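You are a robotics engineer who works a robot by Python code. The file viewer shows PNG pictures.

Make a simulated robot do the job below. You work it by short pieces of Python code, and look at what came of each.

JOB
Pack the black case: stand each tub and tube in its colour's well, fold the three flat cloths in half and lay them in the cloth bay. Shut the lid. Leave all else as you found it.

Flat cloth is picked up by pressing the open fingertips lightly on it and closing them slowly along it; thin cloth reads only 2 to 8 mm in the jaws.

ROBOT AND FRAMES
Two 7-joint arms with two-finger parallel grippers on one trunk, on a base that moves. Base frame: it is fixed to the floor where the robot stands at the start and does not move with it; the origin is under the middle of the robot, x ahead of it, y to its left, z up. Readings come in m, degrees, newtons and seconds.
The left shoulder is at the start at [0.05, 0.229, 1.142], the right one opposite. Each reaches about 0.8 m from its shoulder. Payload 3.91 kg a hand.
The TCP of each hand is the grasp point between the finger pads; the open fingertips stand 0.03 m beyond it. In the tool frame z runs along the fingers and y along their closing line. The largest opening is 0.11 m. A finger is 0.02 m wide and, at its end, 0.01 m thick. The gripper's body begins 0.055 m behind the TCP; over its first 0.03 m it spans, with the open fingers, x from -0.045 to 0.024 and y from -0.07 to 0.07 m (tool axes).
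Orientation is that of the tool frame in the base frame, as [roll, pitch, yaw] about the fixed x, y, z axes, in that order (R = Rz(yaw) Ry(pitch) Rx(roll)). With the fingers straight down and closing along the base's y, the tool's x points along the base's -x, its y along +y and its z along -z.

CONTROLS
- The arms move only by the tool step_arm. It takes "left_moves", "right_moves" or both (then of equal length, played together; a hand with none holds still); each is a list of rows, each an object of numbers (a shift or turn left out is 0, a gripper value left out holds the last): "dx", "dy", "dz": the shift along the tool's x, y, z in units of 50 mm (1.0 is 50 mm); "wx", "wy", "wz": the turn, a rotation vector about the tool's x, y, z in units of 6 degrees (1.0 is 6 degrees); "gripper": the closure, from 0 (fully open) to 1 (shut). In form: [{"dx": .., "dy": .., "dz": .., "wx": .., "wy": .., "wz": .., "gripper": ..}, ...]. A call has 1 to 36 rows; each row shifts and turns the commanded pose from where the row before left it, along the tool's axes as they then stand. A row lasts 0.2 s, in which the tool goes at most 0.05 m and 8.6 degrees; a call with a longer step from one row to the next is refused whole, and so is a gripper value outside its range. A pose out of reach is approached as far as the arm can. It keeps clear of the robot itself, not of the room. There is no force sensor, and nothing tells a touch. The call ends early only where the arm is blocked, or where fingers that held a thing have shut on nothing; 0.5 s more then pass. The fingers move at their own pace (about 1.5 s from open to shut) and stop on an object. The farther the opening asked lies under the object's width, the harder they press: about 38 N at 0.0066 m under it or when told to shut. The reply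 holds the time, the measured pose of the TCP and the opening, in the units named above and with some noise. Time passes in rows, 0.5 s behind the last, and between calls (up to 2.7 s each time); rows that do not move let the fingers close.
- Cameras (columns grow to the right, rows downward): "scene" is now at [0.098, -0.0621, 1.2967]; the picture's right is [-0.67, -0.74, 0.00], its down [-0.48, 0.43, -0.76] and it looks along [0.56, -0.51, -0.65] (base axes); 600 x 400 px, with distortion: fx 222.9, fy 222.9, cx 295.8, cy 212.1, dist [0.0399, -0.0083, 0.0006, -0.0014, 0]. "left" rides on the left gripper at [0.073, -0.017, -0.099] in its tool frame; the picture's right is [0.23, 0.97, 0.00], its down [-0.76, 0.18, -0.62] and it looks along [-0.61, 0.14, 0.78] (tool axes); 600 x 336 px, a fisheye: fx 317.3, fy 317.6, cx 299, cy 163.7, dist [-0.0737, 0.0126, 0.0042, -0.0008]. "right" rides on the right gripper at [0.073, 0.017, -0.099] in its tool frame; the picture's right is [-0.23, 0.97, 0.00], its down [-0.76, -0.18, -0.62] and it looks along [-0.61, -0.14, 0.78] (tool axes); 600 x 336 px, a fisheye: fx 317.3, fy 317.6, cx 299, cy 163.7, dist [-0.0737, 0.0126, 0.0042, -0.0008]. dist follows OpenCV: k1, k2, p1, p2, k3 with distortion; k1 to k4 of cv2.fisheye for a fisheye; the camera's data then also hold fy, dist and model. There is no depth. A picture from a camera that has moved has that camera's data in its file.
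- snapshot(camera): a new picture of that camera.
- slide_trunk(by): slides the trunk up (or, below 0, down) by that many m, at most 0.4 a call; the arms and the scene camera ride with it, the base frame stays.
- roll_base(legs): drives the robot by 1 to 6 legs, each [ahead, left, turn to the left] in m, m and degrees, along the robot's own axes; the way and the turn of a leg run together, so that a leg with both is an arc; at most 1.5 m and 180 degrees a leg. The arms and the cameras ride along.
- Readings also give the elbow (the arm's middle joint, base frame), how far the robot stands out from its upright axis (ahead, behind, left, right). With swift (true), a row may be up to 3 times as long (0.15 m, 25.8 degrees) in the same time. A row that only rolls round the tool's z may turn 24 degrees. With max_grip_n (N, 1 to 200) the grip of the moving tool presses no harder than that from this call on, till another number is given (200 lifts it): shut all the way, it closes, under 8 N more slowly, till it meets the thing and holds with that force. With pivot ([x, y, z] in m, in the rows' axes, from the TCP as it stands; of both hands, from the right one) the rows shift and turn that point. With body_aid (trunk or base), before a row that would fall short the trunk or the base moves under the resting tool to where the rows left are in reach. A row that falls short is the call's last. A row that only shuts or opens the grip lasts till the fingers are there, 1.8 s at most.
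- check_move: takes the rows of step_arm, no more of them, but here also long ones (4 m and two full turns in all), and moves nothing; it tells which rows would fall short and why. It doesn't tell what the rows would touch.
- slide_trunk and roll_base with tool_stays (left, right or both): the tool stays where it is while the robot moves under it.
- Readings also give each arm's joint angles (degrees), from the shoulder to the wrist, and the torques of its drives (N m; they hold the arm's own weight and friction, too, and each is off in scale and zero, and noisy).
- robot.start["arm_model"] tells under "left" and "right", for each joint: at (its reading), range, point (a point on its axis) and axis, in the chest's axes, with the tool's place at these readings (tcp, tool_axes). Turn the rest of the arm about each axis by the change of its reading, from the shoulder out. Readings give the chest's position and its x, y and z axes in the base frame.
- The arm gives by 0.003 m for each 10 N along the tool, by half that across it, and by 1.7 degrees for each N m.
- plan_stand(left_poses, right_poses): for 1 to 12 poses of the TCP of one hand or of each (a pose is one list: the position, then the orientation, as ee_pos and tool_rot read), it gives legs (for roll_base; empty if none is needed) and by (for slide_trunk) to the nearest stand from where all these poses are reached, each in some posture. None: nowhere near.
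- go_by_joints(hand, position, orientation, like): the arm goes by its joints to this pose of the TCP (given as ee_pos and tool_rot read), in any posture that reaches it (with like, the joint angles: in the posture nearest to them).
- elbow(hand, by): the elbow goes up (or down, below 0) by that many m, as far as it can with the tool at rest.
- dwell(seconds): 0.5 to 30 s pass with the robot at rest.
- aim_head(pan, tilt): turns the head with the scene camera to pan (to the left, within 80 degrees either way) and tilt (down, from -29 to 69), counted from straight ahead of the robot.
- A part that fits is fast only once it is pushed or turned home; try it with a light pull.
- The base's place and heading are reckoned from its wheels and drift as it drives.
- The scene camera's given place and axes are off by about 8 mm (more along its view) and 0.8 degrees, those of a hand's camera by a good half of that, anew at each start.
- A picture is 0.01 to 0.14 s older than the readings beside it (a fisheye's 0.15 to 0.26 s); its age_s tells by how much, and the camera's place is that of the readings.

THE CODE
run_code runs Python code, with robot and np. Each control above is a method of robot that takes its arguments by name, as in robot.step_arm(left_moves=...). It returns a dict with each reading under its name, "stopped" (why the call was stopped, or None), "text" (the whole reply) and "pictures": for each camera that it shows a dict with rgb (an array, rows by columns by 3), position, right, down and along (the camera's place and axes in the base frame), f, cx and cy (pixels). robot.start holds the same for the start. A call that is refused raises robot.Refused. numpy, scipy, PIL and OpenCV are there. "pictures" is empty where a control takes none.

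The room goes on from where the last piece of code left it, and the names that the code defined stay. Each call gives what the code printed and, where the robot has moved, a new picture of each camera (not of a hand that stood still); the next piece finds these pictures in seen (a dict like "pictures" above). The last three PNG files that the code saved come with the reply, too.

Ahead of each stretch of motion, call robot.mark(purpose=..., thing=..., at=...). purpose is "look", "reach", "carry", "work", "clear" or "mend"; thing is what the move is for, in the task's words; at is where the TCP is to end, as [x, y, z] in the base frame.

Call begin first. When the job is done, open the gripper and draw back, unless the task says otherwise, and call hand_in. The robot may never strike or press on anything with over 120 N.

Request:
begin()

```text
The code runs in /workdir/runs/start0.
clock: 0.0
left_ee_pos: [0.4124, -0.0689, 1.0801]
left_tool_rot: [180.0, 0.1, -179.7]
left_opening: 0.11
left_joint angles: [110.6, 2.5, -91.2, 82.1, -69.7, 92.5, -99.9]
left_joint torques: [9.66, 1.65, 4.4, -1.28, -0.05, 0.0, -0.02]
left_elbow: [0.341, 0.223, 1.2501]
right_ee_pos: [0.2931, -0.3822, 1.0606]
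right_tool_rot: [179.9, 0.6, -180.0]
right_opening: 0.11
right_joint angles: [16.1, 128.7, -14.3, 127.4, 123.5, -72.1, 21.6]
right_joint torques: [3.58, 8.14, 3.55, -3.21, 0.05, -0.08, -0.02]
right_elbow: [0.0161, -0.4739, 1.3288]
trunk travel left (down, up): [-0.362, 0.141]
robot x, y, heading: [-0.0021, -0.0007, -0.3]
stands out: [0.46, 0.3, 0.3, 0.55]
chest position: [0.0001, -0.0001, 1.1416]
chest axes: [[1.0, 0.0, 0.0], [0.0, 1.0, 0.0], [0.0, 0.0, 1.0]]
head pan, tilt: [-42.1, 40.4]
at 0 s; pictures: scene, right, left
```

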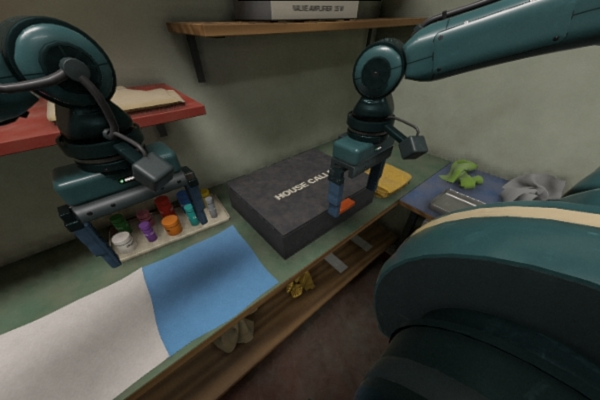

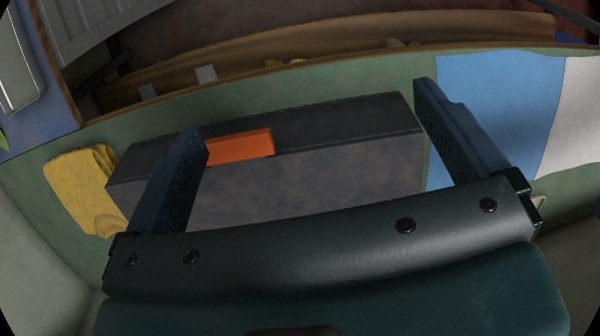

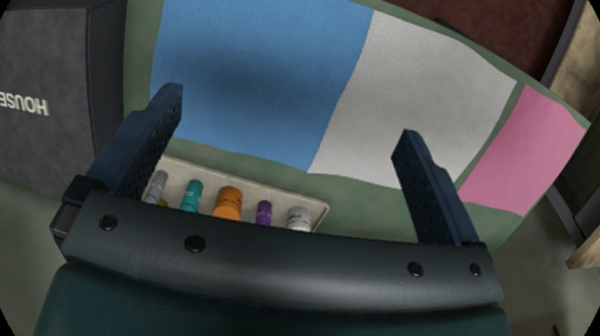

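```python
import numpy as np, cv2, json
from PIL import Image
s=robot.start
for k,v in s.items():
    if k not in('pictures',): print(k, v if k!='text' else '')
for c,p in s['pictures'].items():
    print(c,{k:v for k,v in p.items() if k!='rgb'})
    Image.fromarray(p['rgb']).resize((p['rgb'].shape[1]*3,p['rgb'].shape[0]*3),Image.LANCZOS).save(f'{c}0.png')
print([m for m in dir(robot) if not m.startswith('_')])
```

```text
stopped None
text 
clock 0.0
left_ee_pos [0.4124, -0.0689, 1.0801]
left_tool_rot [180.0, 0.1, -179.7]
left_opening 0.11
left_joint angles [110.6, 2.5, -91.2, 82.1, -69.7, 92.5, -99.9]
left_joint torques [9.66, 1.65, 4.4, -1.28, -0.05, 0.0, -0.02]
left_elbow [0.341, 0.223, 1.2501]
right_ee_pos [0.2931, -0.3822, 1.0606]
right_tool_rot [179.9, 0.6, -180.0]
right_opening 0.11
right_joint angles [16.1, 128.7, -14.3, 127.4, 123.5, -72.1, 21.6]
right_joint torques [3.58, 8.14, 3.55, -3.21, 0.05, -0.08, -0.02]
right_elbow [0.0161, -0.4739, 1.3288]
trunk travel left (down, up) [-0.362, 0.141]
robot x, y, heading [-0.0021, -0.0007, -0.3]
stands out [0.46, 0.3, 0.3, 0.55]
chest position [0.0001, -0.0001, 1.1416]
chest axes [[1.0, 0.0, 0.0], [0.0, 1.0, 0.0], [0.0, 0.0, 1.0]]
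head pan, tilt [-42.1, 40.4]
arm_model {'left': {'at': [110.56, 2.51, -91.21, 82.13, -69.69, 92.47, -99.89], 'range': [[-66.0, 170.0], [-23.0, 147.0], [-147.0, 147.0], [2.0, 144.0], [-164.0, 164.0], [-115.0, 115.0], [-172.0, 172.0]], 'point': [[0.05, 0.1646, 0.0], [0.05, 0.229, 0.0], [0.137, 0.2331, 0.0326], [0.3409, 0.2226, 0.1087], [0.3762, 0.1318, 0.1198], [0.4122, -0.0688, 0.1287], [0.4122, -0.0688, 0.0737]], 'axis': [[0.0, -1.0, 0.0], [-0.3512, 0.0, 0.9363], [-0.9354, -0.0438, -0.3509], [0.3503, 0.0211, -0.9364], [-0.176, 0.9834, -0.0436], [0.9843, 0.1763, 0.0014], [-0.0015, 0.0003, 1.0]], 'slides': [False, False, False, False, False, False, False], 'tcp': [0.4124, -0.0689, -0.0613], 'tool_axes': [[-1.0, -0.0046, -0.0015], [-0.0046, 1.0, -0.0004], [0.0015, -0.0003, -1.0]]}, 'right': {'at': [16.12, 128.71, -14.27, 127.4, 123.52, -72.11, 21.63], 'range': [[-66.0, 170.0], [-23.0, 147.0], [-147.0, 147.0], [2.0, 144.0], [-164.0, 164.0], [-115.0, 115.0], [-172.0, 172.0]], 'point': [[0.05, -0.1646, 0.0], [0.05, -0.229, 0.0], [0.0338, -0.3016, 0.0559], [0.0159, -0.474, 0.1879], [0.1103, -0.4545, 0.1699], [0.2913, -0.3828, 0.1091], [0.2919, -0.3827, 0.0541]], 'axis': [[0.0, -1.0, 0.0], [-0.9607, 0.0, -0.2777], [-0.1737, -0.7803, 0.6008], [0.0268, 0.6061, 0.7949], [0.8876, 0.3514, -0.2979], [0.3686, -0.9296, 0.0017], [0.0097, 0.0021, -1.0]], 'slides': [False, False, False, False, False, False, False], 'tcp': [0.2932, -0.3824, -0.0809], 'tool_axes': [[-1.0, 0.0, -0.0097], [0.0, 1.0, 0.0021], [0.0097, 0.0021, -1.0]]}}
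scene {'position': array([ 0.098 , -0.0621,  1.2967]), 'right': array([-0.6703, -0.7421,  0.    ]), 'down': array([-0.4814,  0.4348, -0.7611]), 'along': array([ 0.5648, -0.5101, -0.6487]), 'f': 222.9, 'cx': 295.8, 'cy': 212.1, 'fy': 222.9, 'dist': array([ 0.0399, -0.0083,  0.0006, -0.0014,  0.    ]), 'model': 'radial', 'age_s': 0.021}
right {'position': array([ 0.2188, -0.3653,  1.1591]), 'right': array([0.2272, 0.9738, 0.0052]), 'down': array([ 0.756 , -0.1798,  0.6294]), 'along': array([ 0.6139, -0.1391, -0.7771]), 'f': 317.3, 'cx': 299.0, 'cy': 163.7, 'fy': 317.6, 'dist': array([-0.0737,  0.0126,  0.0042, -0.0008]), 'model': 'fisheye', 'age_s': 0.206}
left {'position': array([ 0.3397, -0.0869,  1.1791]), 'right': array([-2.320e-01,  9.727e-01,  6.000e-04]), 'down': array([0.7602, 0.1809, 0.6239]), 'along': array([ 0.6068,  0.1452, -0.7815]), 'f': 317.3, 'cx': 299.0, 'cy': 163.7, 'fy': 317.6, 'dist': array([-0.0737,  0.0126,  0.0042, -0.0008]), 'model': 'fisheye', 'age_s': 0.177}
['Refused', 'start']
at 0 s; pictures: scene0.png, right0.png, left0.png
```

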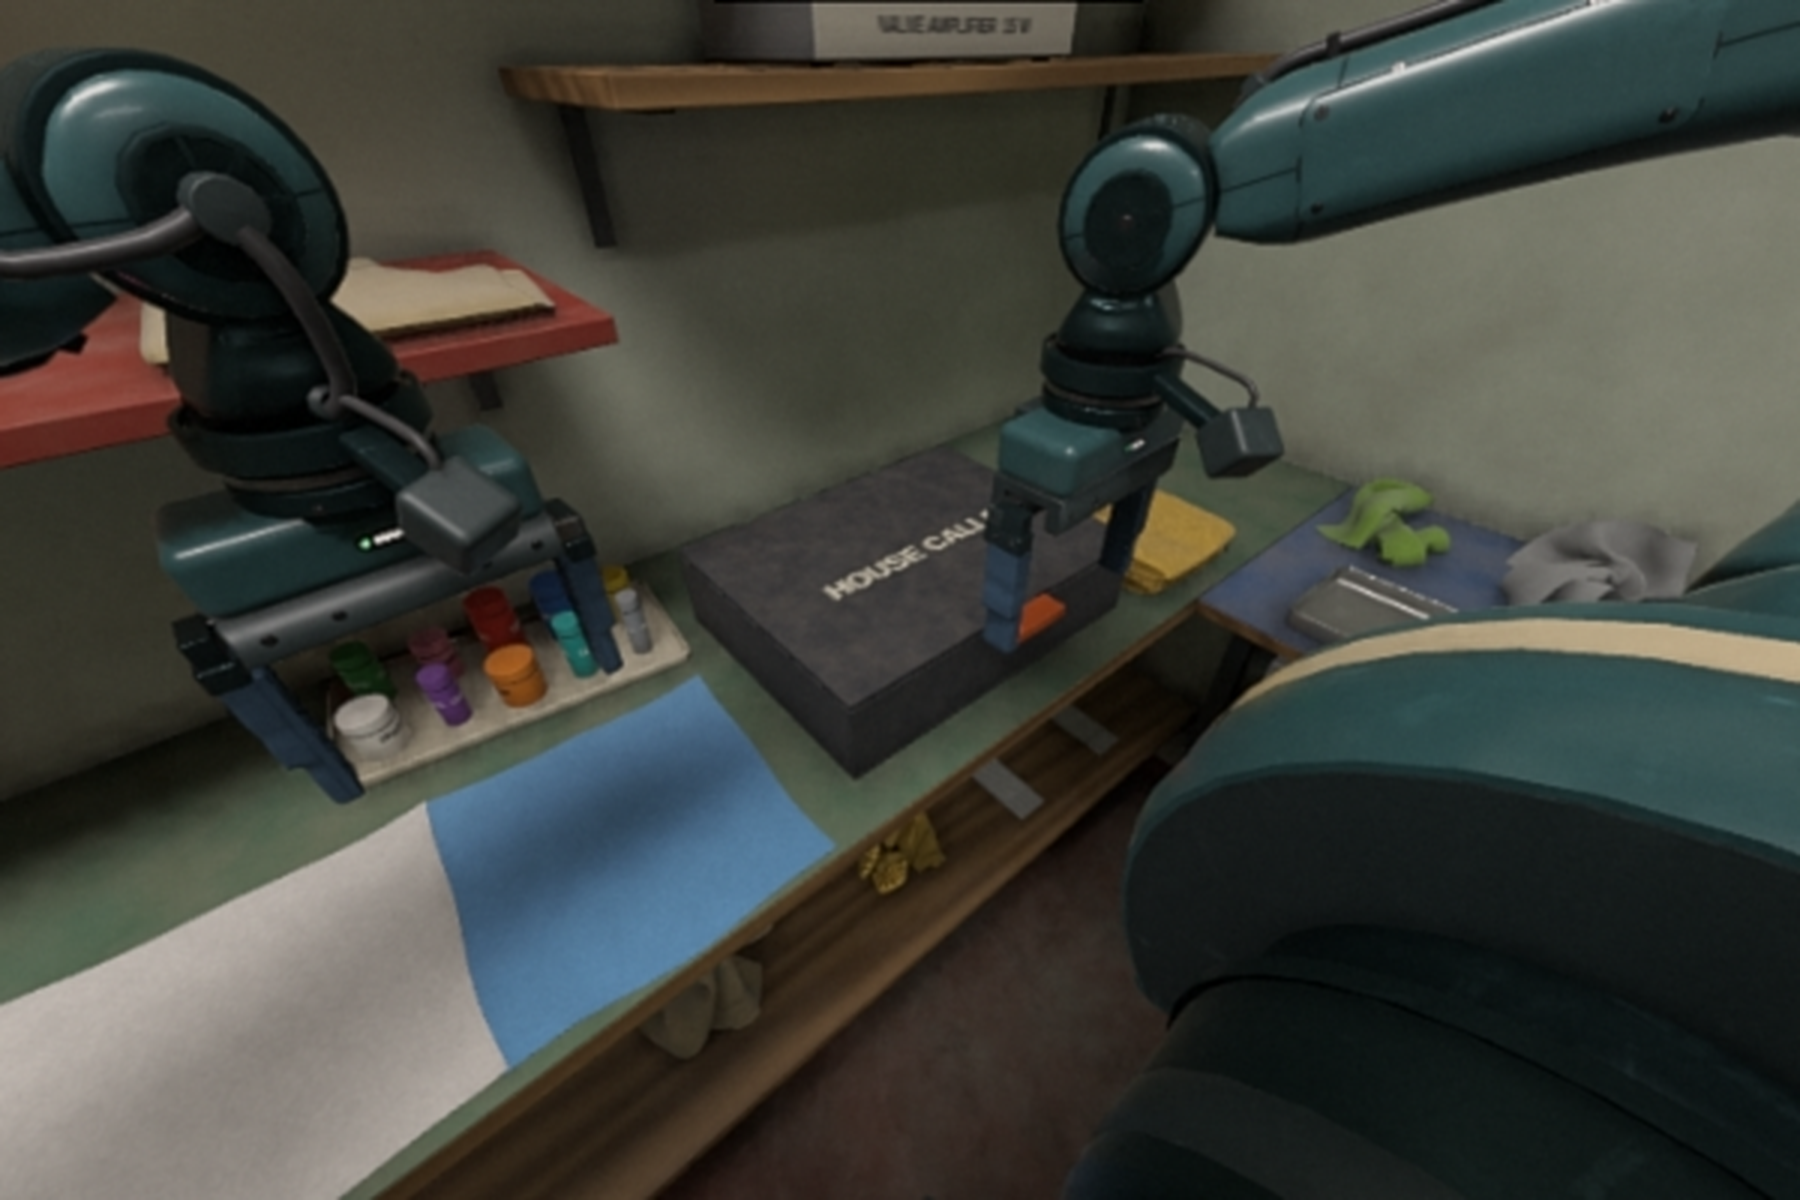

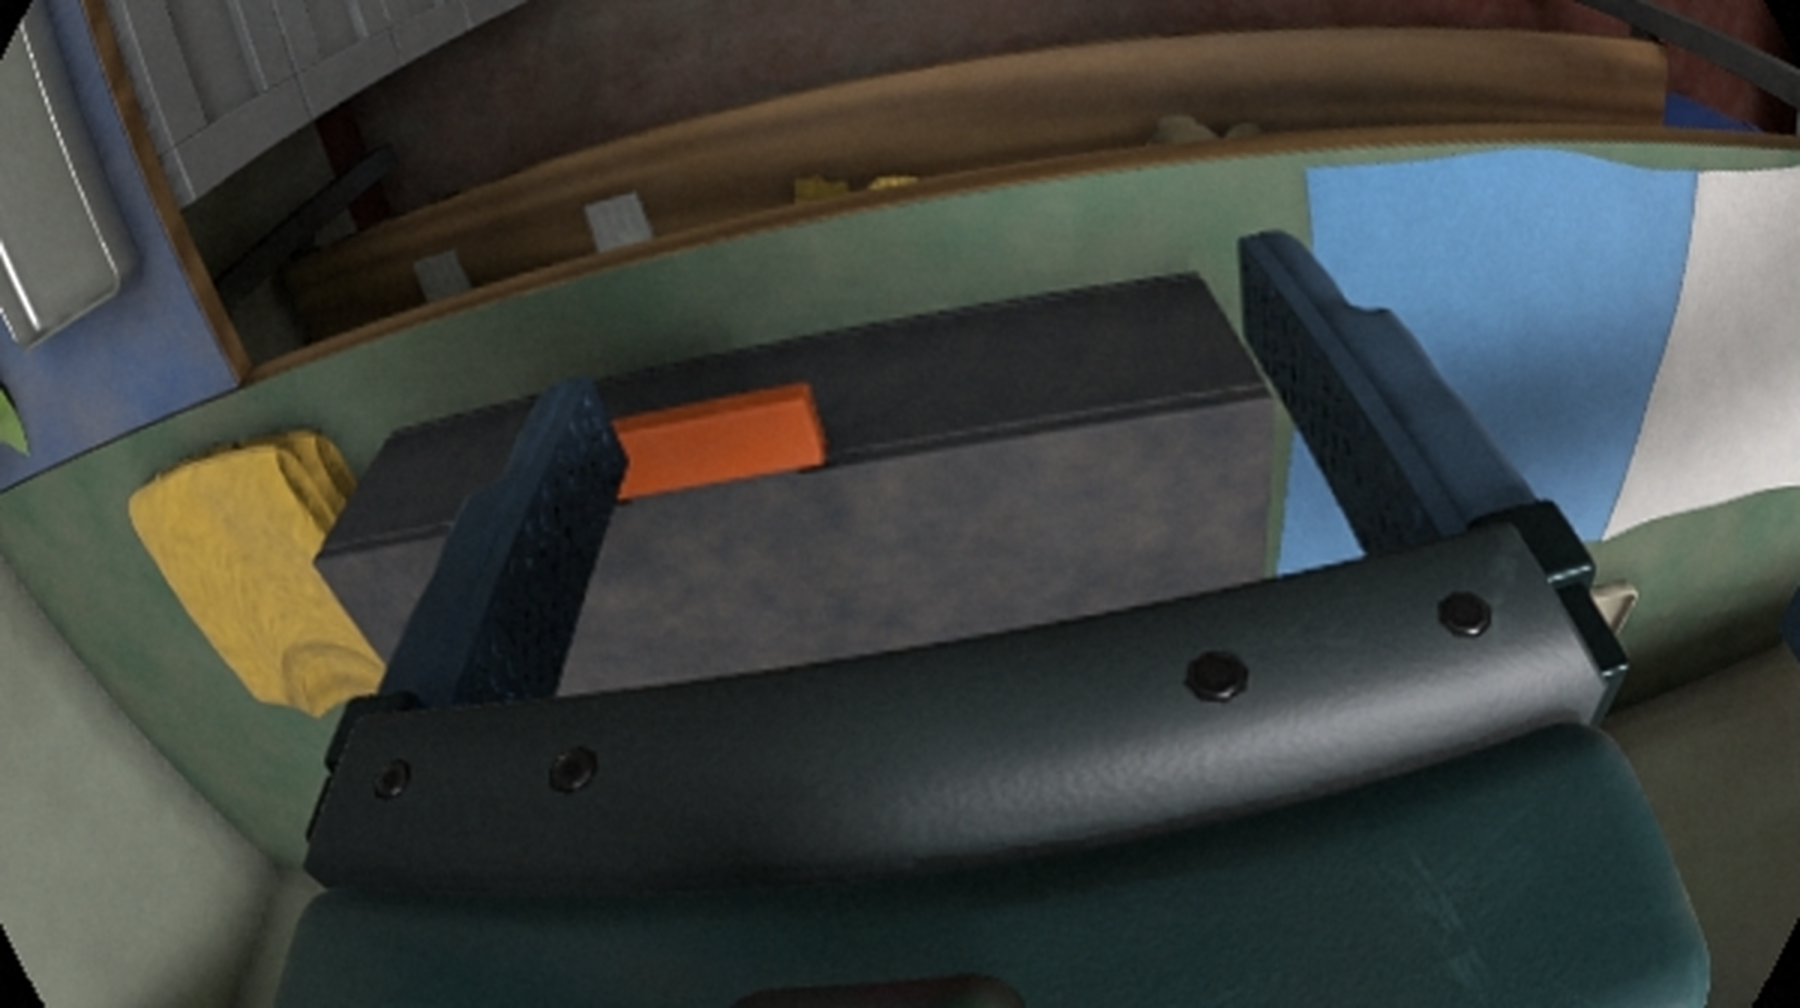

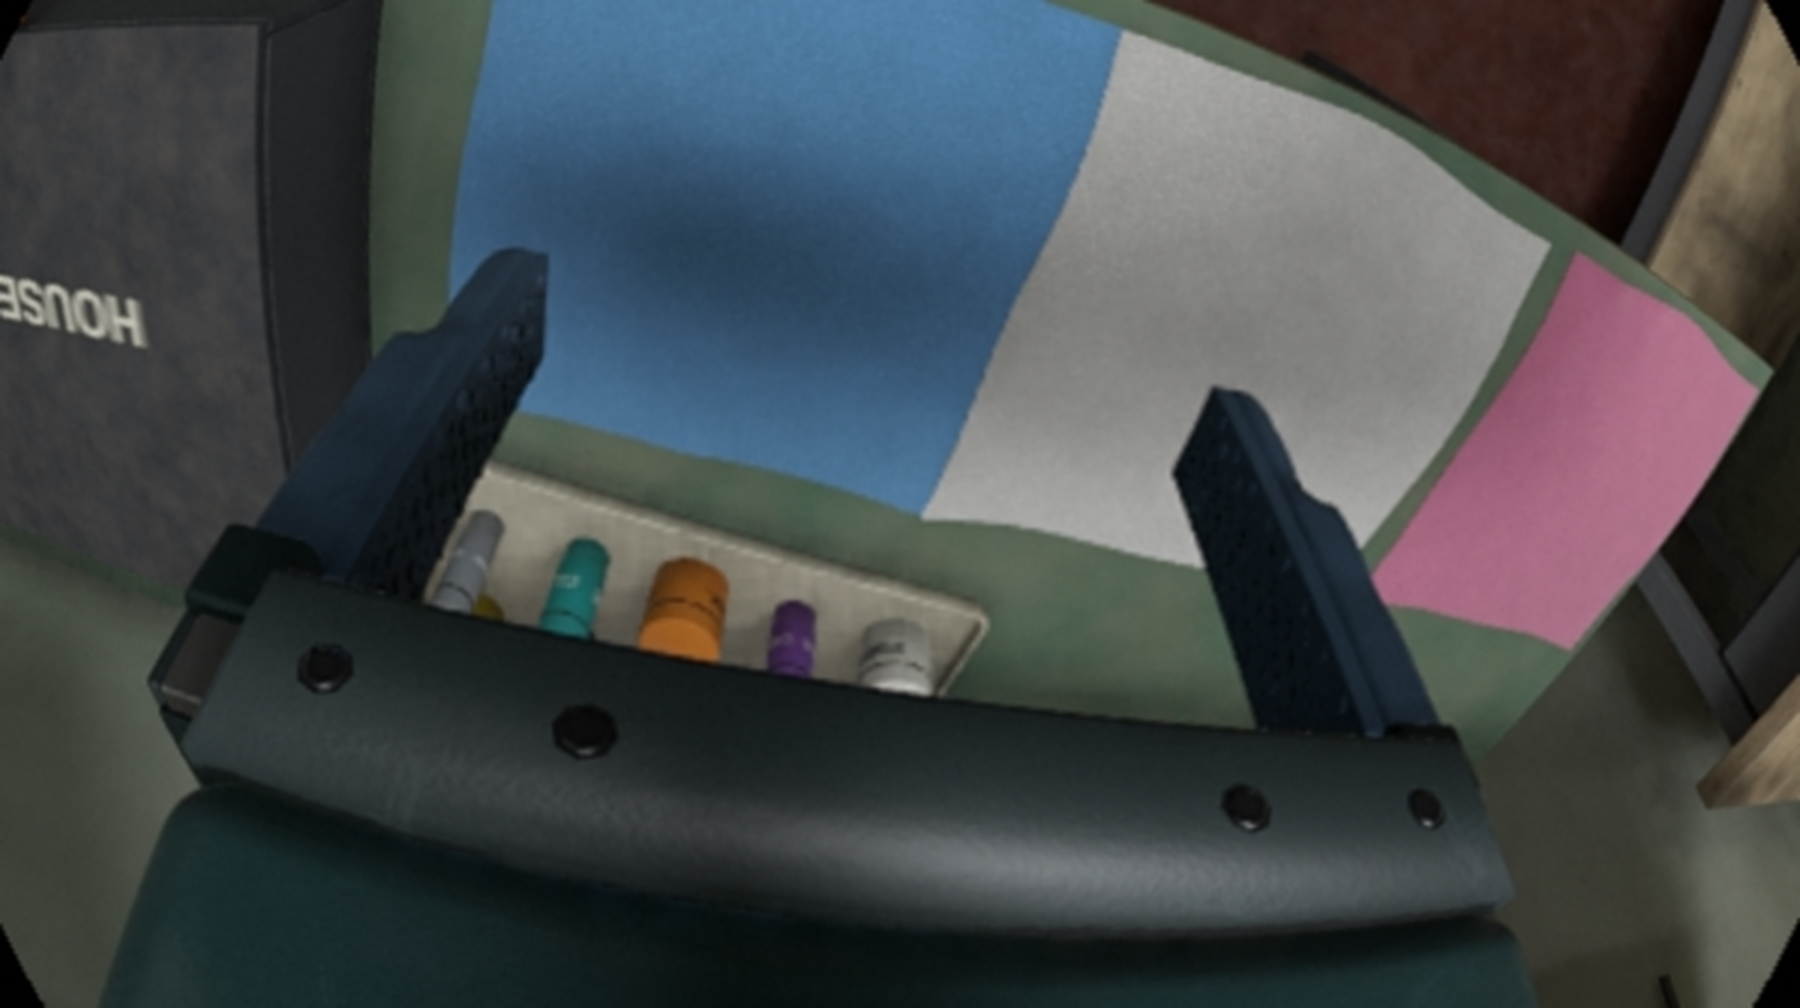

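```python
from scipy.spatial.transform import Rotation as Rot
def K_of(p): return np.array([[p['f'],0,p['cx']],[0,p.get('fy',p['f']),p['cy']],[0,0,1.]])
def Rc_of(p): return np.stack([p['right'],p['down'],p['along']],1)
def ray(p,u,v):
    pt=np.array([[[u,v]]],float)
    if p['model']=='fisheye':
        n=cv2.fisheye.undistortPoints(pt,K_of(p),np.array(p['dist'],float).reshape(4,1))[0,0]
    else:
        n=cv2.undistortPointsIter(pt,K_of(p),np.array(p['dist'],float),None,None,(3,100,1e-10))[0,0]
    d=Rc_of(p)@np.array([n[0],n[1],1.]); return np.array(p['position'],float),d/np.linalg.norm(d)
def onz(p,u,v,z):
    o,d=ray(p,u,v); return o+d*(z-o[2])/d[2]
def proj(p,X):
    X=np.atleast_2d(np.array(X,float)); c=(X-p['position'])@Rc_of(p)
    if p['model']=='fisheye':
        r=np.hypot(c[:,0],c[:,1]); th=np.arctan2(r,c[:,2]); k=p['dist']
        td=th*(1+k[0]*th**2+k[1]*th**4+k[2]*th**6+k[3]*th**8)
        s=td/np.maximum(r,1e-12)
        return np.stack([p['f']*c[:,0]*s+p['cx'],p['fy']*c[:,1]*s+p['cy']],1)
    x=c[:,0]/c[:,2];y=c[:,1]/c[:,2];r2=x*x+y*y;k1,k2,p1,p2,k3=p['dist']
    g=1+k1*r2+k2*r2**2+k3*r2**3
    return np.stack([p['f']*(x*g+2*p1*x*y+p2*(r2+2*x*x))+p['cx'],p['fy']*(y*g+p1*(r2+2*y*y)+2*p2*x*y)+p['cy']],1)
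def tri(obs):
    A=np.zeros((3,3));b=np.zeros(3);rs=[]
    for p,u,v in obs:
        o,d=ray(p,u,v);M=np.eye(3)-np.outer(d,d);A+=M;b+=M@o;rs.append((o,M))
    X=np.linalg.solve(A,b)
    return X,[round(float(np.linalg.norm(M@(X-o))),4) for o,M in rs]
np.set_printoptions(precision=4,suppress=True,linewidth=160)
P0=s['pictures'];S,L,R=P0['scene'],P0['left'],P0['right']
def q(p,u,v,k=3): return (p,(u+.5)/k-.5,(v+.5)/k-.5)
pts={'blue near right':[q(S,836,847),q(R,1306,169)],
'blue/white near':[q(S,510,1069),q(R,1698,173),q(L,1123,31)],
'blue/white far':[q(S,427,801),q(R,1604,540),q(L,922,517)],
'case FL bottom':[q(S,857,778),q(R,1198,272)],
'case FL top':[q(S,851,708),q(R,1273,398),q(L,262,24)],
'case FR bottom':[q(S,1116,603),q(R,392,432)],
'tab front left top':[q(S,1020,640),q(R,808,392)],
'bench corner':[q(S,1198,603),q(R,243,384)],
}
for k,o in pts.items(): print(k,*tri(o))
def crop(p,box,k,name,gam=1.0):
    im=p['rgb'].astype(float)/255
    im=(np.clip(im,0,1)**gam*255).astype(np.uint8)
    Image.fromarray(im).crop(box).resize(((box[2]-box[0])*k,(box[3]-box[1])*k),Image.BICUBIC).save(name)
crop(S,(90,160,250,280),9,'a.png',0.7)
crop(S,(210,130,420,280),7,'b.png',0.6)
```

```text
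blue near right [ 0.3552 -0.232   0.8217] [0.0063, 0.0063]
blue/white near [0.3755 0.013  0.8169] [0.0079, 0.0049, 0.0047]
blue/white far [ 0.6174 -0.0071  0.828 ] [0.0072, 0.0023, 0.0056]
case FL bottom [ 0.3901 -0.2843  0.8307] [0.0058, 0.0058]
case FL top [ 0.3983 -0.284   0.9135] [0.0089, 0.0045, 0.0053]
case FR bottom [ 0.3625 -0.6203  0.8639] [0.0067, 0.0067]
tab front left top [ 0.3399 -0.4189  0.9447] [0.0076, 0.0076]
bench corner [ 0.3286 -0.7433  0.8189] [0.011, 0.011]
at 0 s; pictures: a.png, b.png
```

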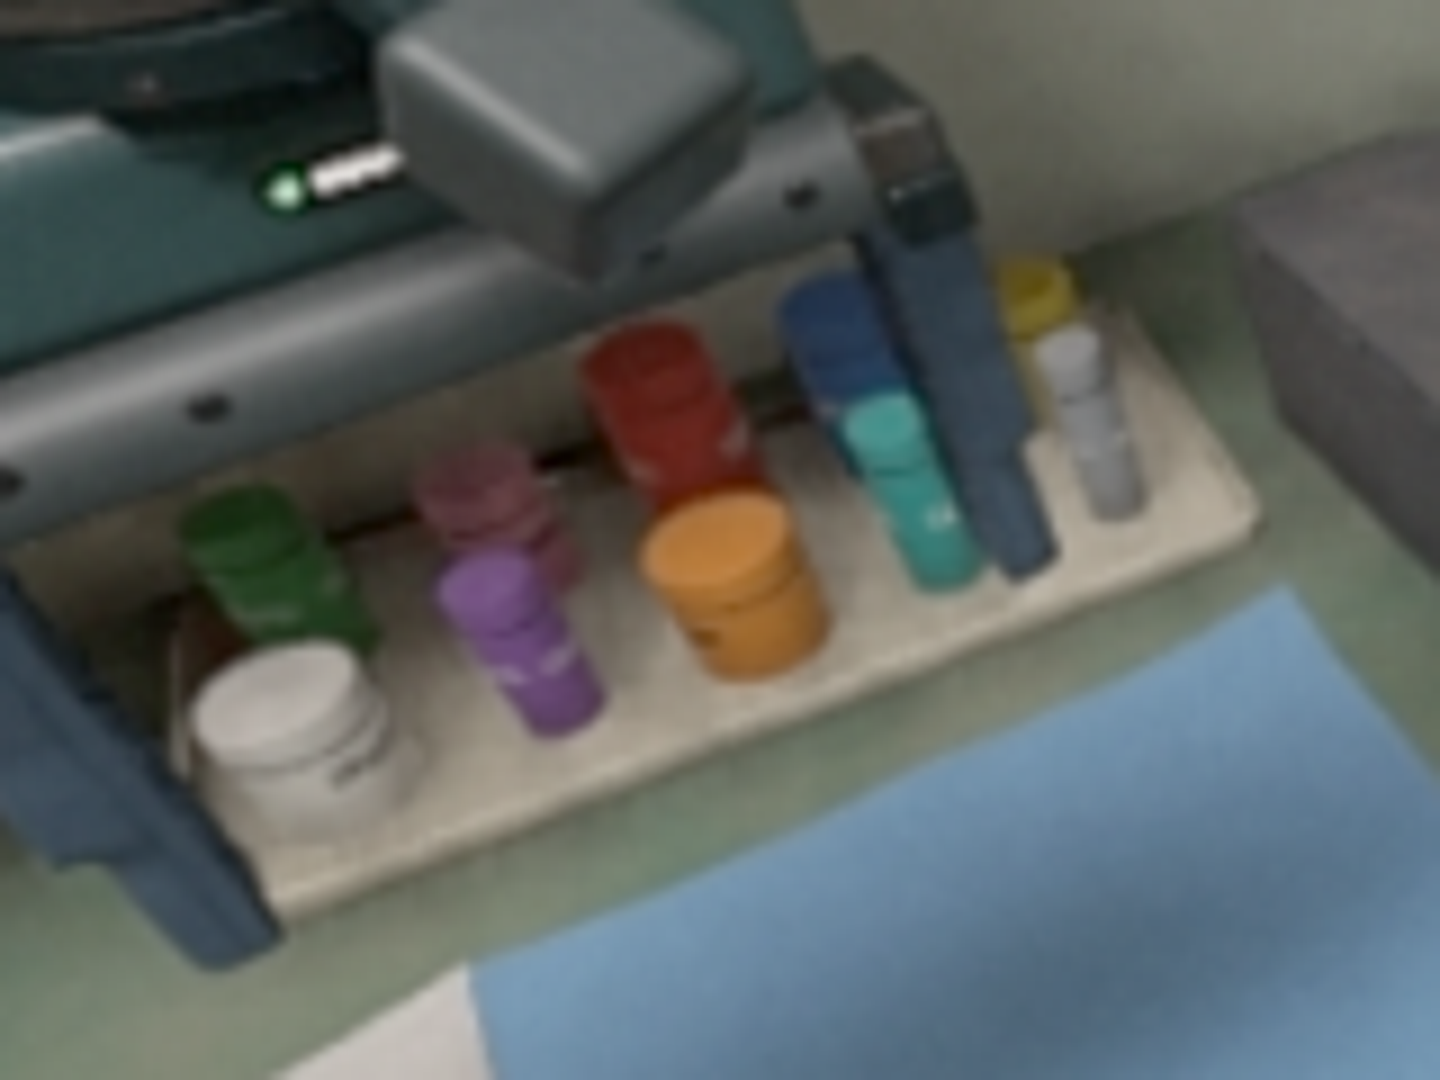

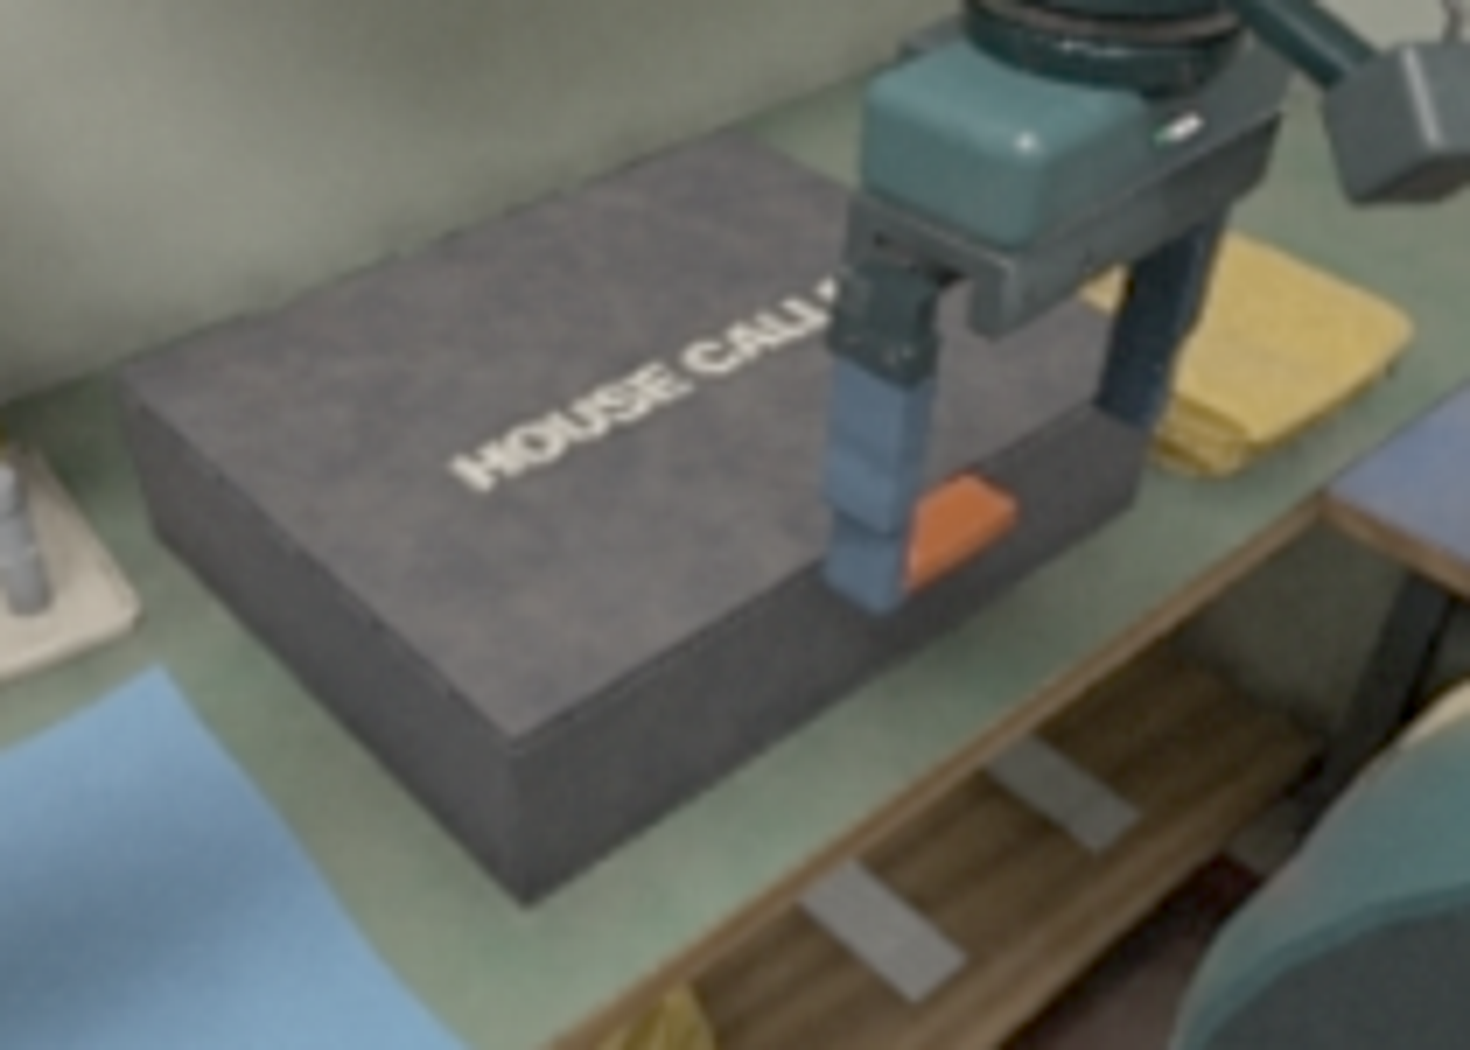

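```python
robot.mark(purpose="look",thing="cloths, tray and shelf",at=s['left_ee_pos'])
r=robot.aim_head(pan=12,tilt=38)
print(r['text'])
S1=r['pictures']['scene'] if r['pictures'] else robot.snapshot(camera='scene')['pictures']['scene']
print({k:v for k,v in S1.items() if k!='rgb'})
crop(S1,(0,0,600,400),3,'a.png',0.8)
```

```text
clock: 1.6
left_ee_pos: [0.4124, -0.0689, 1.0801]
left_tool_rot: [180.0, 0.1, -179.7]
left_opening: 0.11
left_joint angles: [110.6, 2.5, -91.2, 82.1, -69.7, 92.5, -99.9]
left_joint torques: [9.91, 1.74, 4.23, -1.56, -0.01, 0.03, 0.02]
left_elbow: [0.341, 0.223, 1.2501]
right_ee_pos: [0.2931, -0.3822, 1.0606]
right_tool_rot: [179.9, 0.6, -180.0]
right_opening: 0.11
right_joint angles: [16.1, 128.7, -14.3, 127.4, 123.5, -72.1, 21.6]
right_joint torques: [3.4, 8.16, 3.77, -3.17, 0.02, -0.09, -0.03]
right_elbow: [0.0161, -0.4739, 1.3288]
trunk travel left (down, up): [-0.362, 0.141]
robot x, y, heading: [-0.0021, -0.0007, -0.3]
stands out: [0.46, 0.3, 0.3, 0.55]
chest position: [0.0001, -0.0001, 1.1416]
chest axes: [[1.0, 0.0, 0.0], [0.0, 1.0, 0.0], [0.0, 0.0, 1.0]]
head pan, tilt: [11.9, 37.9]
{'position': array([0.1218, 0.0196, 1.3008]), 'right': array([ 0.207 , -0.9783,  0.    ]), 'down': array([-0.6012, -0.1272, -0.7889]), 'along': array([ 0.7718,  0.1633, -0.6145]), 'f': 222.9, 'cx': 295.8, 'cy': 212.1, 'fy': 222.9, 'dist': array([ 0.0399, -0.0083,  0.0006, -0.0014,  0.    ]), 'model': 'radial', 'age_s': 0.022}
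at 2 s; pictures: scene, a.png
```

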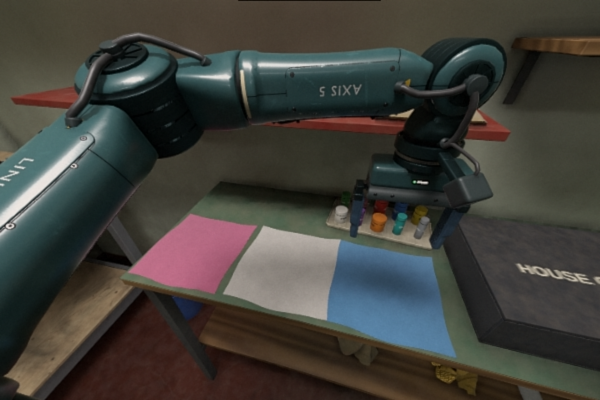

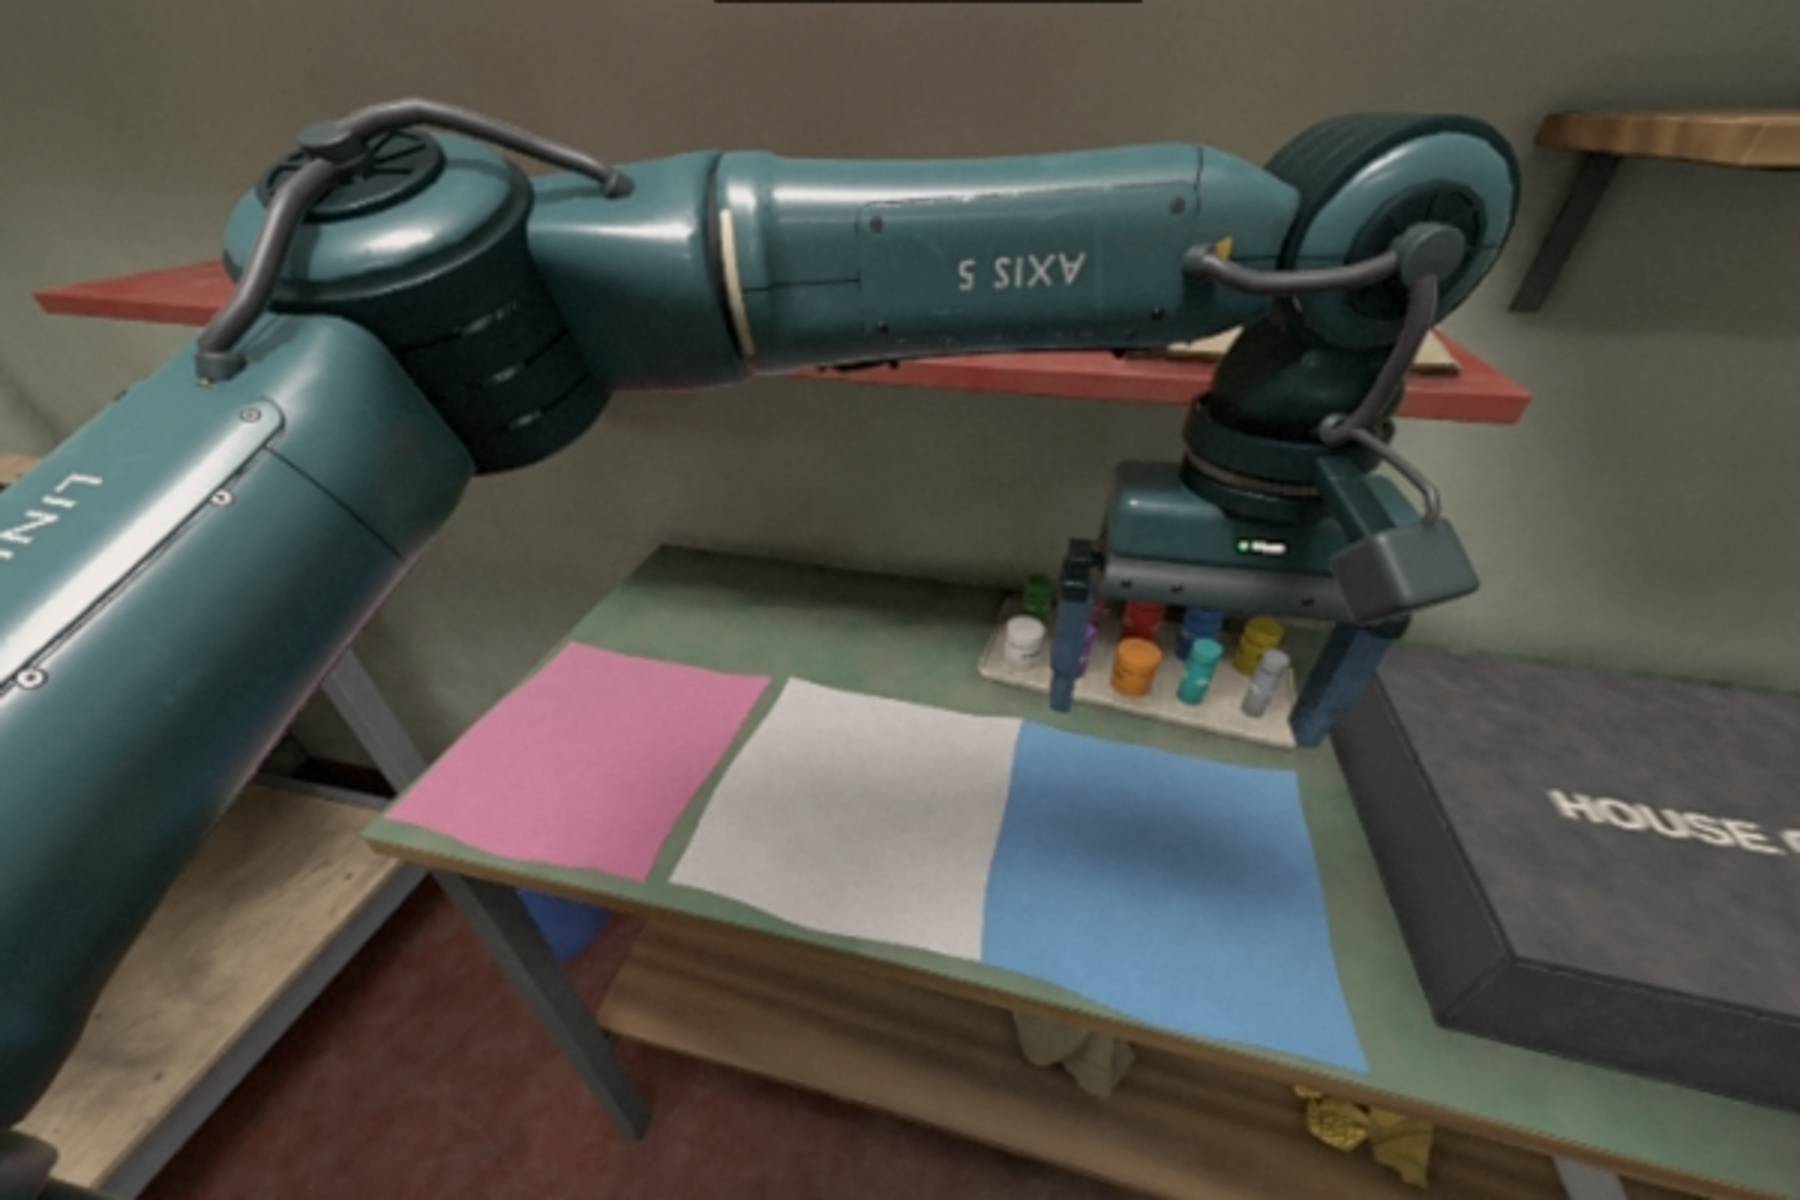

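```python
from scipy.optimize import least_squares
CAL={'scene':np.zeros(6),'left':np.zeros(6),'right':np.zeros(6)}
for p,n in((S,'scene'),(S1,'scene'),(L,'left'),(R,'right')): p['cam']=n
def corr(p,c=None):
    c=CAL[p['cam']] if c is None else c
    Rc=Rc_of(p); U,_,Vt=np.linalg.svd(Rc); Rc=U@Vt
    R2=Rc@Rot.from_rotvec(c[3:]).as_matrix()
    o=dict(p); o['position']=np.array(p['position'])+Rc@c[:3]; o['right'],o['down'],o['along']=R2.T
    return o
OBS={
'bl_nr':[q(S,836,847),q(R,1306,169),q(S1,1368,1073)],
'bw_n':[q(S,510,1069),q(R,1698,173),q(L,1123,31),q(S1,981,961)],
'bw_f':[q(S,427,801),q(R,1604,540),q(L,922,517),q(S1,1023,719)],
'bl_fr':[q(S,699,676),q(S1,1297,771)],
'wh_nl':[q(L,1551,243),q(S1,670,881)],
'pk_nr':[q(L,1577,253),q(S1,644,881)],
'pk_nl':[q(L,1759,391),q(S1,383,818)],
'pk_fl':[q(L,1571,650),q(S1,573,642)],
'c_FLb':[q(S,857,778),q(R,1198,272),q(S1,1438,1024)],
'c_FLt':[q(S,851,708),q(R,1273,398),q(L,262,24),q(S1,1514,958)],
'c_FRb':[q(S,1116,603),q(R,392,432)],
'b_cor':[q(S,1198,603),q(R,243,384)],
'red_t':[q(S,615,318),q(S1,1531,396)],
'red_b':[q(S,619,343),q(S1,1516,423)],
'wood_b':[q(S,597,247),q(S1,1509,310)],
'H':[q(S,823,587),q(L,146,346),q(S1,1548,791)],
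'tr_nl':[q(L,990,622),q(S1,977,668)],
}
ONB=['bl_nr','bw_n','bw_f','bl_fr','wh_nl','pk_nr','pk_nl','pk_fl','c_FLb','c_FRb','b_cor']
def BA(OBS,ONB,known={},zb0=0.82,zsig=0.05,sig=0.6,verbose=True):
    names=[n for n in OBS if n not in known]
    X0=[onz(corr(OBS[n][0][0]),*OBS[n][0][1:],zb0) if (len(OBS[n])<2) else tri([(corr(p),u,v) for p,u,v in OBS[n]])[0] for n in names]
    cams=['scene','left','right']
    x0=np.concatenate([CAL[c] for c in cams]+[[zb0]]+X0)
    pri={'scene':np.array([.005,.005,.008,.009,.009,.009]),'left':np.array([.003,.003,.005,.006,.006,.006]),'right':np.array([.003,.003,.005,.006,.006,.006])}
    def f(x,det=False):
        C={c:x[6*i:6*i+6] for i,c in enumerate(cams)};zb=x[18];X=dict(zip(names,x[19:].reshape(-1,3)));X.update(known)
        res=[C[c]/pri[c] for c in cams]+[[(zb-zb0)/zsig]];cache={};D={}
        for n in OBS:
            D[n]=[]
            for p,u,v in OBS[n]:
                if id(p) not in cache: cache[id(p)]=corr(p,C[p['cam']])
                e=proj(cache[id(p)],X[n])[0]-[u,v];res.append(e/sig);D[n].append(np.round(e,1).tolist())
            if n in ONB: res.append([(X[n][2]-zb)/0.001])
        return (C,zb,X,D) if det else np.concatenate(res)
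    o=least_squares(f,x0,loss='soft_l1',f_scale=2.,x_scale='jac')
    C,zb,X,D=f(o.x,True)
    cov=np.linalg.inv(o.jac.T@o.jac)
    if verbose:
        for c in cams: print(c,C[c][:3],np.degrees(C[c][3:]))
        print('zb',zb,'+-',np.sqrt(cov[18,18]))
        for n in OBS: print(n,X[n],D[n])
    return C,zb,X
C,zb,X=BA(OBS,ONB)
```

```text
scene [-0.0019 -0.0081  0.0052] [-0.3562 -0.7468  0.033 ]
left [ 0.0019 -0.0022 -0.0013] [0.0032 0.2835 0.008 ]
right [-0.0024 -0.0011 -0.001 ] [ 0.0528 -0.2406  0.0725]
zb 0.8185712226390877 +- 0.00478602201930866
bl_nr [ 0.3613 -0.2317  0.818 ] [[0.3, -0.2], [0.4, -0.0], [0.2, -0.1]]
bw_n [0.3764 0.0142 0.8184] [[0.0, -0.2], [0.3, -0.4], [-0.2, -0.0], [-0.3, -0.2]]
bw_f [ 0.628  -0.0011  0.819 ] [[0.0, 0.4], [-0.5, 0.1], [0.1, -0.0], [-0.1, -0.1]]
bl_fr [ 0.6128 -0.2491  0.8186] [[0.1, -0.4], [-0.3, 0.3]]
wh_nl [0.3868 0.2627 0.8186] [[-0.0, 0.2], [0.0, 0.3]]
pk_nr [0.384  0.2839 0.8185] [[0.0, -0.1], [-0.0, -0.2]]
pk_nl [0.3947 0.5335 0.8184] [[0.3, -0.1], [0.1, -0.1]]
pk_fl [0.6465 0.5167 0.8186] [[-0.2, -0.1], [-0.1, -0.1]]
c_FLb [ 0.4011 -0.2841  0.819 ] [[-0.4, 0.6], [-0.2, 0.5], [-0.1, 0.6]]
c_FLt [ 0.4012 -0.2831  0.9116] [[-0.4, -0.0], [-0.1, -0.3], [0.1, -0.1], [0.3, -0.8]]
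c_FRb [ 0.3901 -0.6643  0.8187] [[0.2, 1.2], [-0.0, 0.3]]
b_cor [ 0.335  -0.7438  0.8185] [[-0.2, -1.0], [0.1, -0.3]]
red_t [ 0.606  -0.2559  1.1622] [[-0.0, -0.2], [-0.0, 0.1]]
red_b [ 0.5947 -0.2499  1.1498] [[-0.0, -0.3], [-0.0, 0.2]]
wood_b [ 0.8556 -0.3513  1.1568] [[-0.0, -0.1], [-0.0, 0.1]]
H [ 0.5392 -0.362   0.9135] [[0.1, 0.5], [-0.0, 0.0], [0.1, -0.3]]
tr_nl [0.6874 0.0521 0.8247] [[0.0, 0.2], [0.1, 0.4]]
at 2 s; pictures: none, as the robot has not moved
```

```python
CAL.update(C);ZB=zb
def topmap(p,z,xr,yr,res=0.001,name=None,gam=0.7,grid=0.05,ret=False):
    p=corr(p)
    xs=np.arange(xr[1],xr[0],-res);ys=np.arange(yr[1],yr[0],-res)
    XX,YY=np.meshgrid(xs,ys,indexing='ij')
    Pw=np.stack([XX.ravel(),YY.ravel(),np.full(XX.size,z)],1)
    uv=proj(p,Pw).astype(np.float32)
    bad=((Pw-p['position'])@p['along'])<0.02; uv[bad]=-10
    im=cv2.remap(p['rgb'],uv[:,0].reshape(XX.shape),uv[:,1].reshape(XX.shape),cv2.INTER_CUBIC)
    if ret: return im,xs,ys
    im=((im/255.)**gam*255).astype(np.uint8).copy()
    if grid:
        ov=im.copy()
        for x in np.arange(np.ceil(xr[0]/grid)*grid,xr[1],grid):
            i=int(round((xr[1]-x)/res));cv2.line(ov,(0,i),(im.shape[1],i),(255,255,0),1);cv2.putText(im,f'{x:.2f}',(2,i-2),0,0.45,(255,255,255),1)
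        for y in np.arange(np.ceil(yr[0]/grid)*grid,yr[1],grid):
            j=int(round((yr[1]-y)/res));cv2.line(ov,(j,0),(j,im.shape[0]),(255,255,0),1);cv2.putText(im,f'{y:.2f}',(j+2,12),0,0.45,(255,255,255),1)
        im=cv2.addWeighted(im,0.7,ov,0.3,0)
    if name: Image.fromarray(im).save(name)
    return im
topmap(S1,ZB,(0.3,0.95),(-0.5,0.65),0.0007,'a.png')
topmap(S,ZB,(0.25,0.95),(-1.1,0.15),0.0008,'b.png')
crop(S1,(315,180,445,260),12,'c.png',0.7)
cS,cS1=corr(S),corr(S1)
def qq(u,v): return (u+.5)/3-.5,(v+.5)/3-.5
for n,uv in dict(BL=(680,547),BR=(944,446),FL=(851,708)).items(): print(n,onz(cS,*qq(*uv),0.912))
print('bench back left',onz(cS1,*qq(662,545),ZB),'front left',onz(cS1,*qq(362,833),ZB))
for z in (1.15,1.16,1.17): print('red left',onz(cS1,*qq(35,294),z),'right',onz(cS1,*qq(1531,396),z),'back right',onz(cS,*qq(492,252),z))
for x in (0.85,0.87): 
    o,d=ray(cS,*qq(502,68));print('wood back left top',o+d*(x-o[0])/d[0])
print(tri([(cS,*qq(612,108)),(cS1,*qq(1742,166))]),tri([(cS,*qq(502,68)),(cS1,*qq(1548,114))]))
```

```text
BL [ 0.7    -0.2961  0.912 ]
BR [ 0.6843 -0.6726  0.912 ]
FL [ 0.4003 -0.2834  0.912 ]
bench back left [0.8704 0.5207 0.8186] front left [0.3777 0.5382 0.8186]
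red left [0.6817 1.0066 1.15  ] right [ 0.6478 -0.2804  1.15  ] back right [ 0.9334 -0.2771  1.15  ]
red left [0.6459 0.9428 1.16  ] right [ 0.6142 -0.2606  1.16  ] back right [ 0.878 -0.263  1.16 ]
red left [0.6101 0.8789 1.17  ] right [ 0.5806 -0.2409  1.17  ] back right [ 0.8227 -0.249   1.17  ]
wood back left top [ 0.85   -0.3118  1.2865]
wood back left top [ 0.87   -0.3184  1.2861]
(array([ 0.6163, -0.2923,  1.2715]), [0.0005, 0.0005]) (array([ 0.8776, -0.3209,  1.286 ]), [0.0, 0.0])
at 2 s; pictures: a.png, b.png, c.png
```

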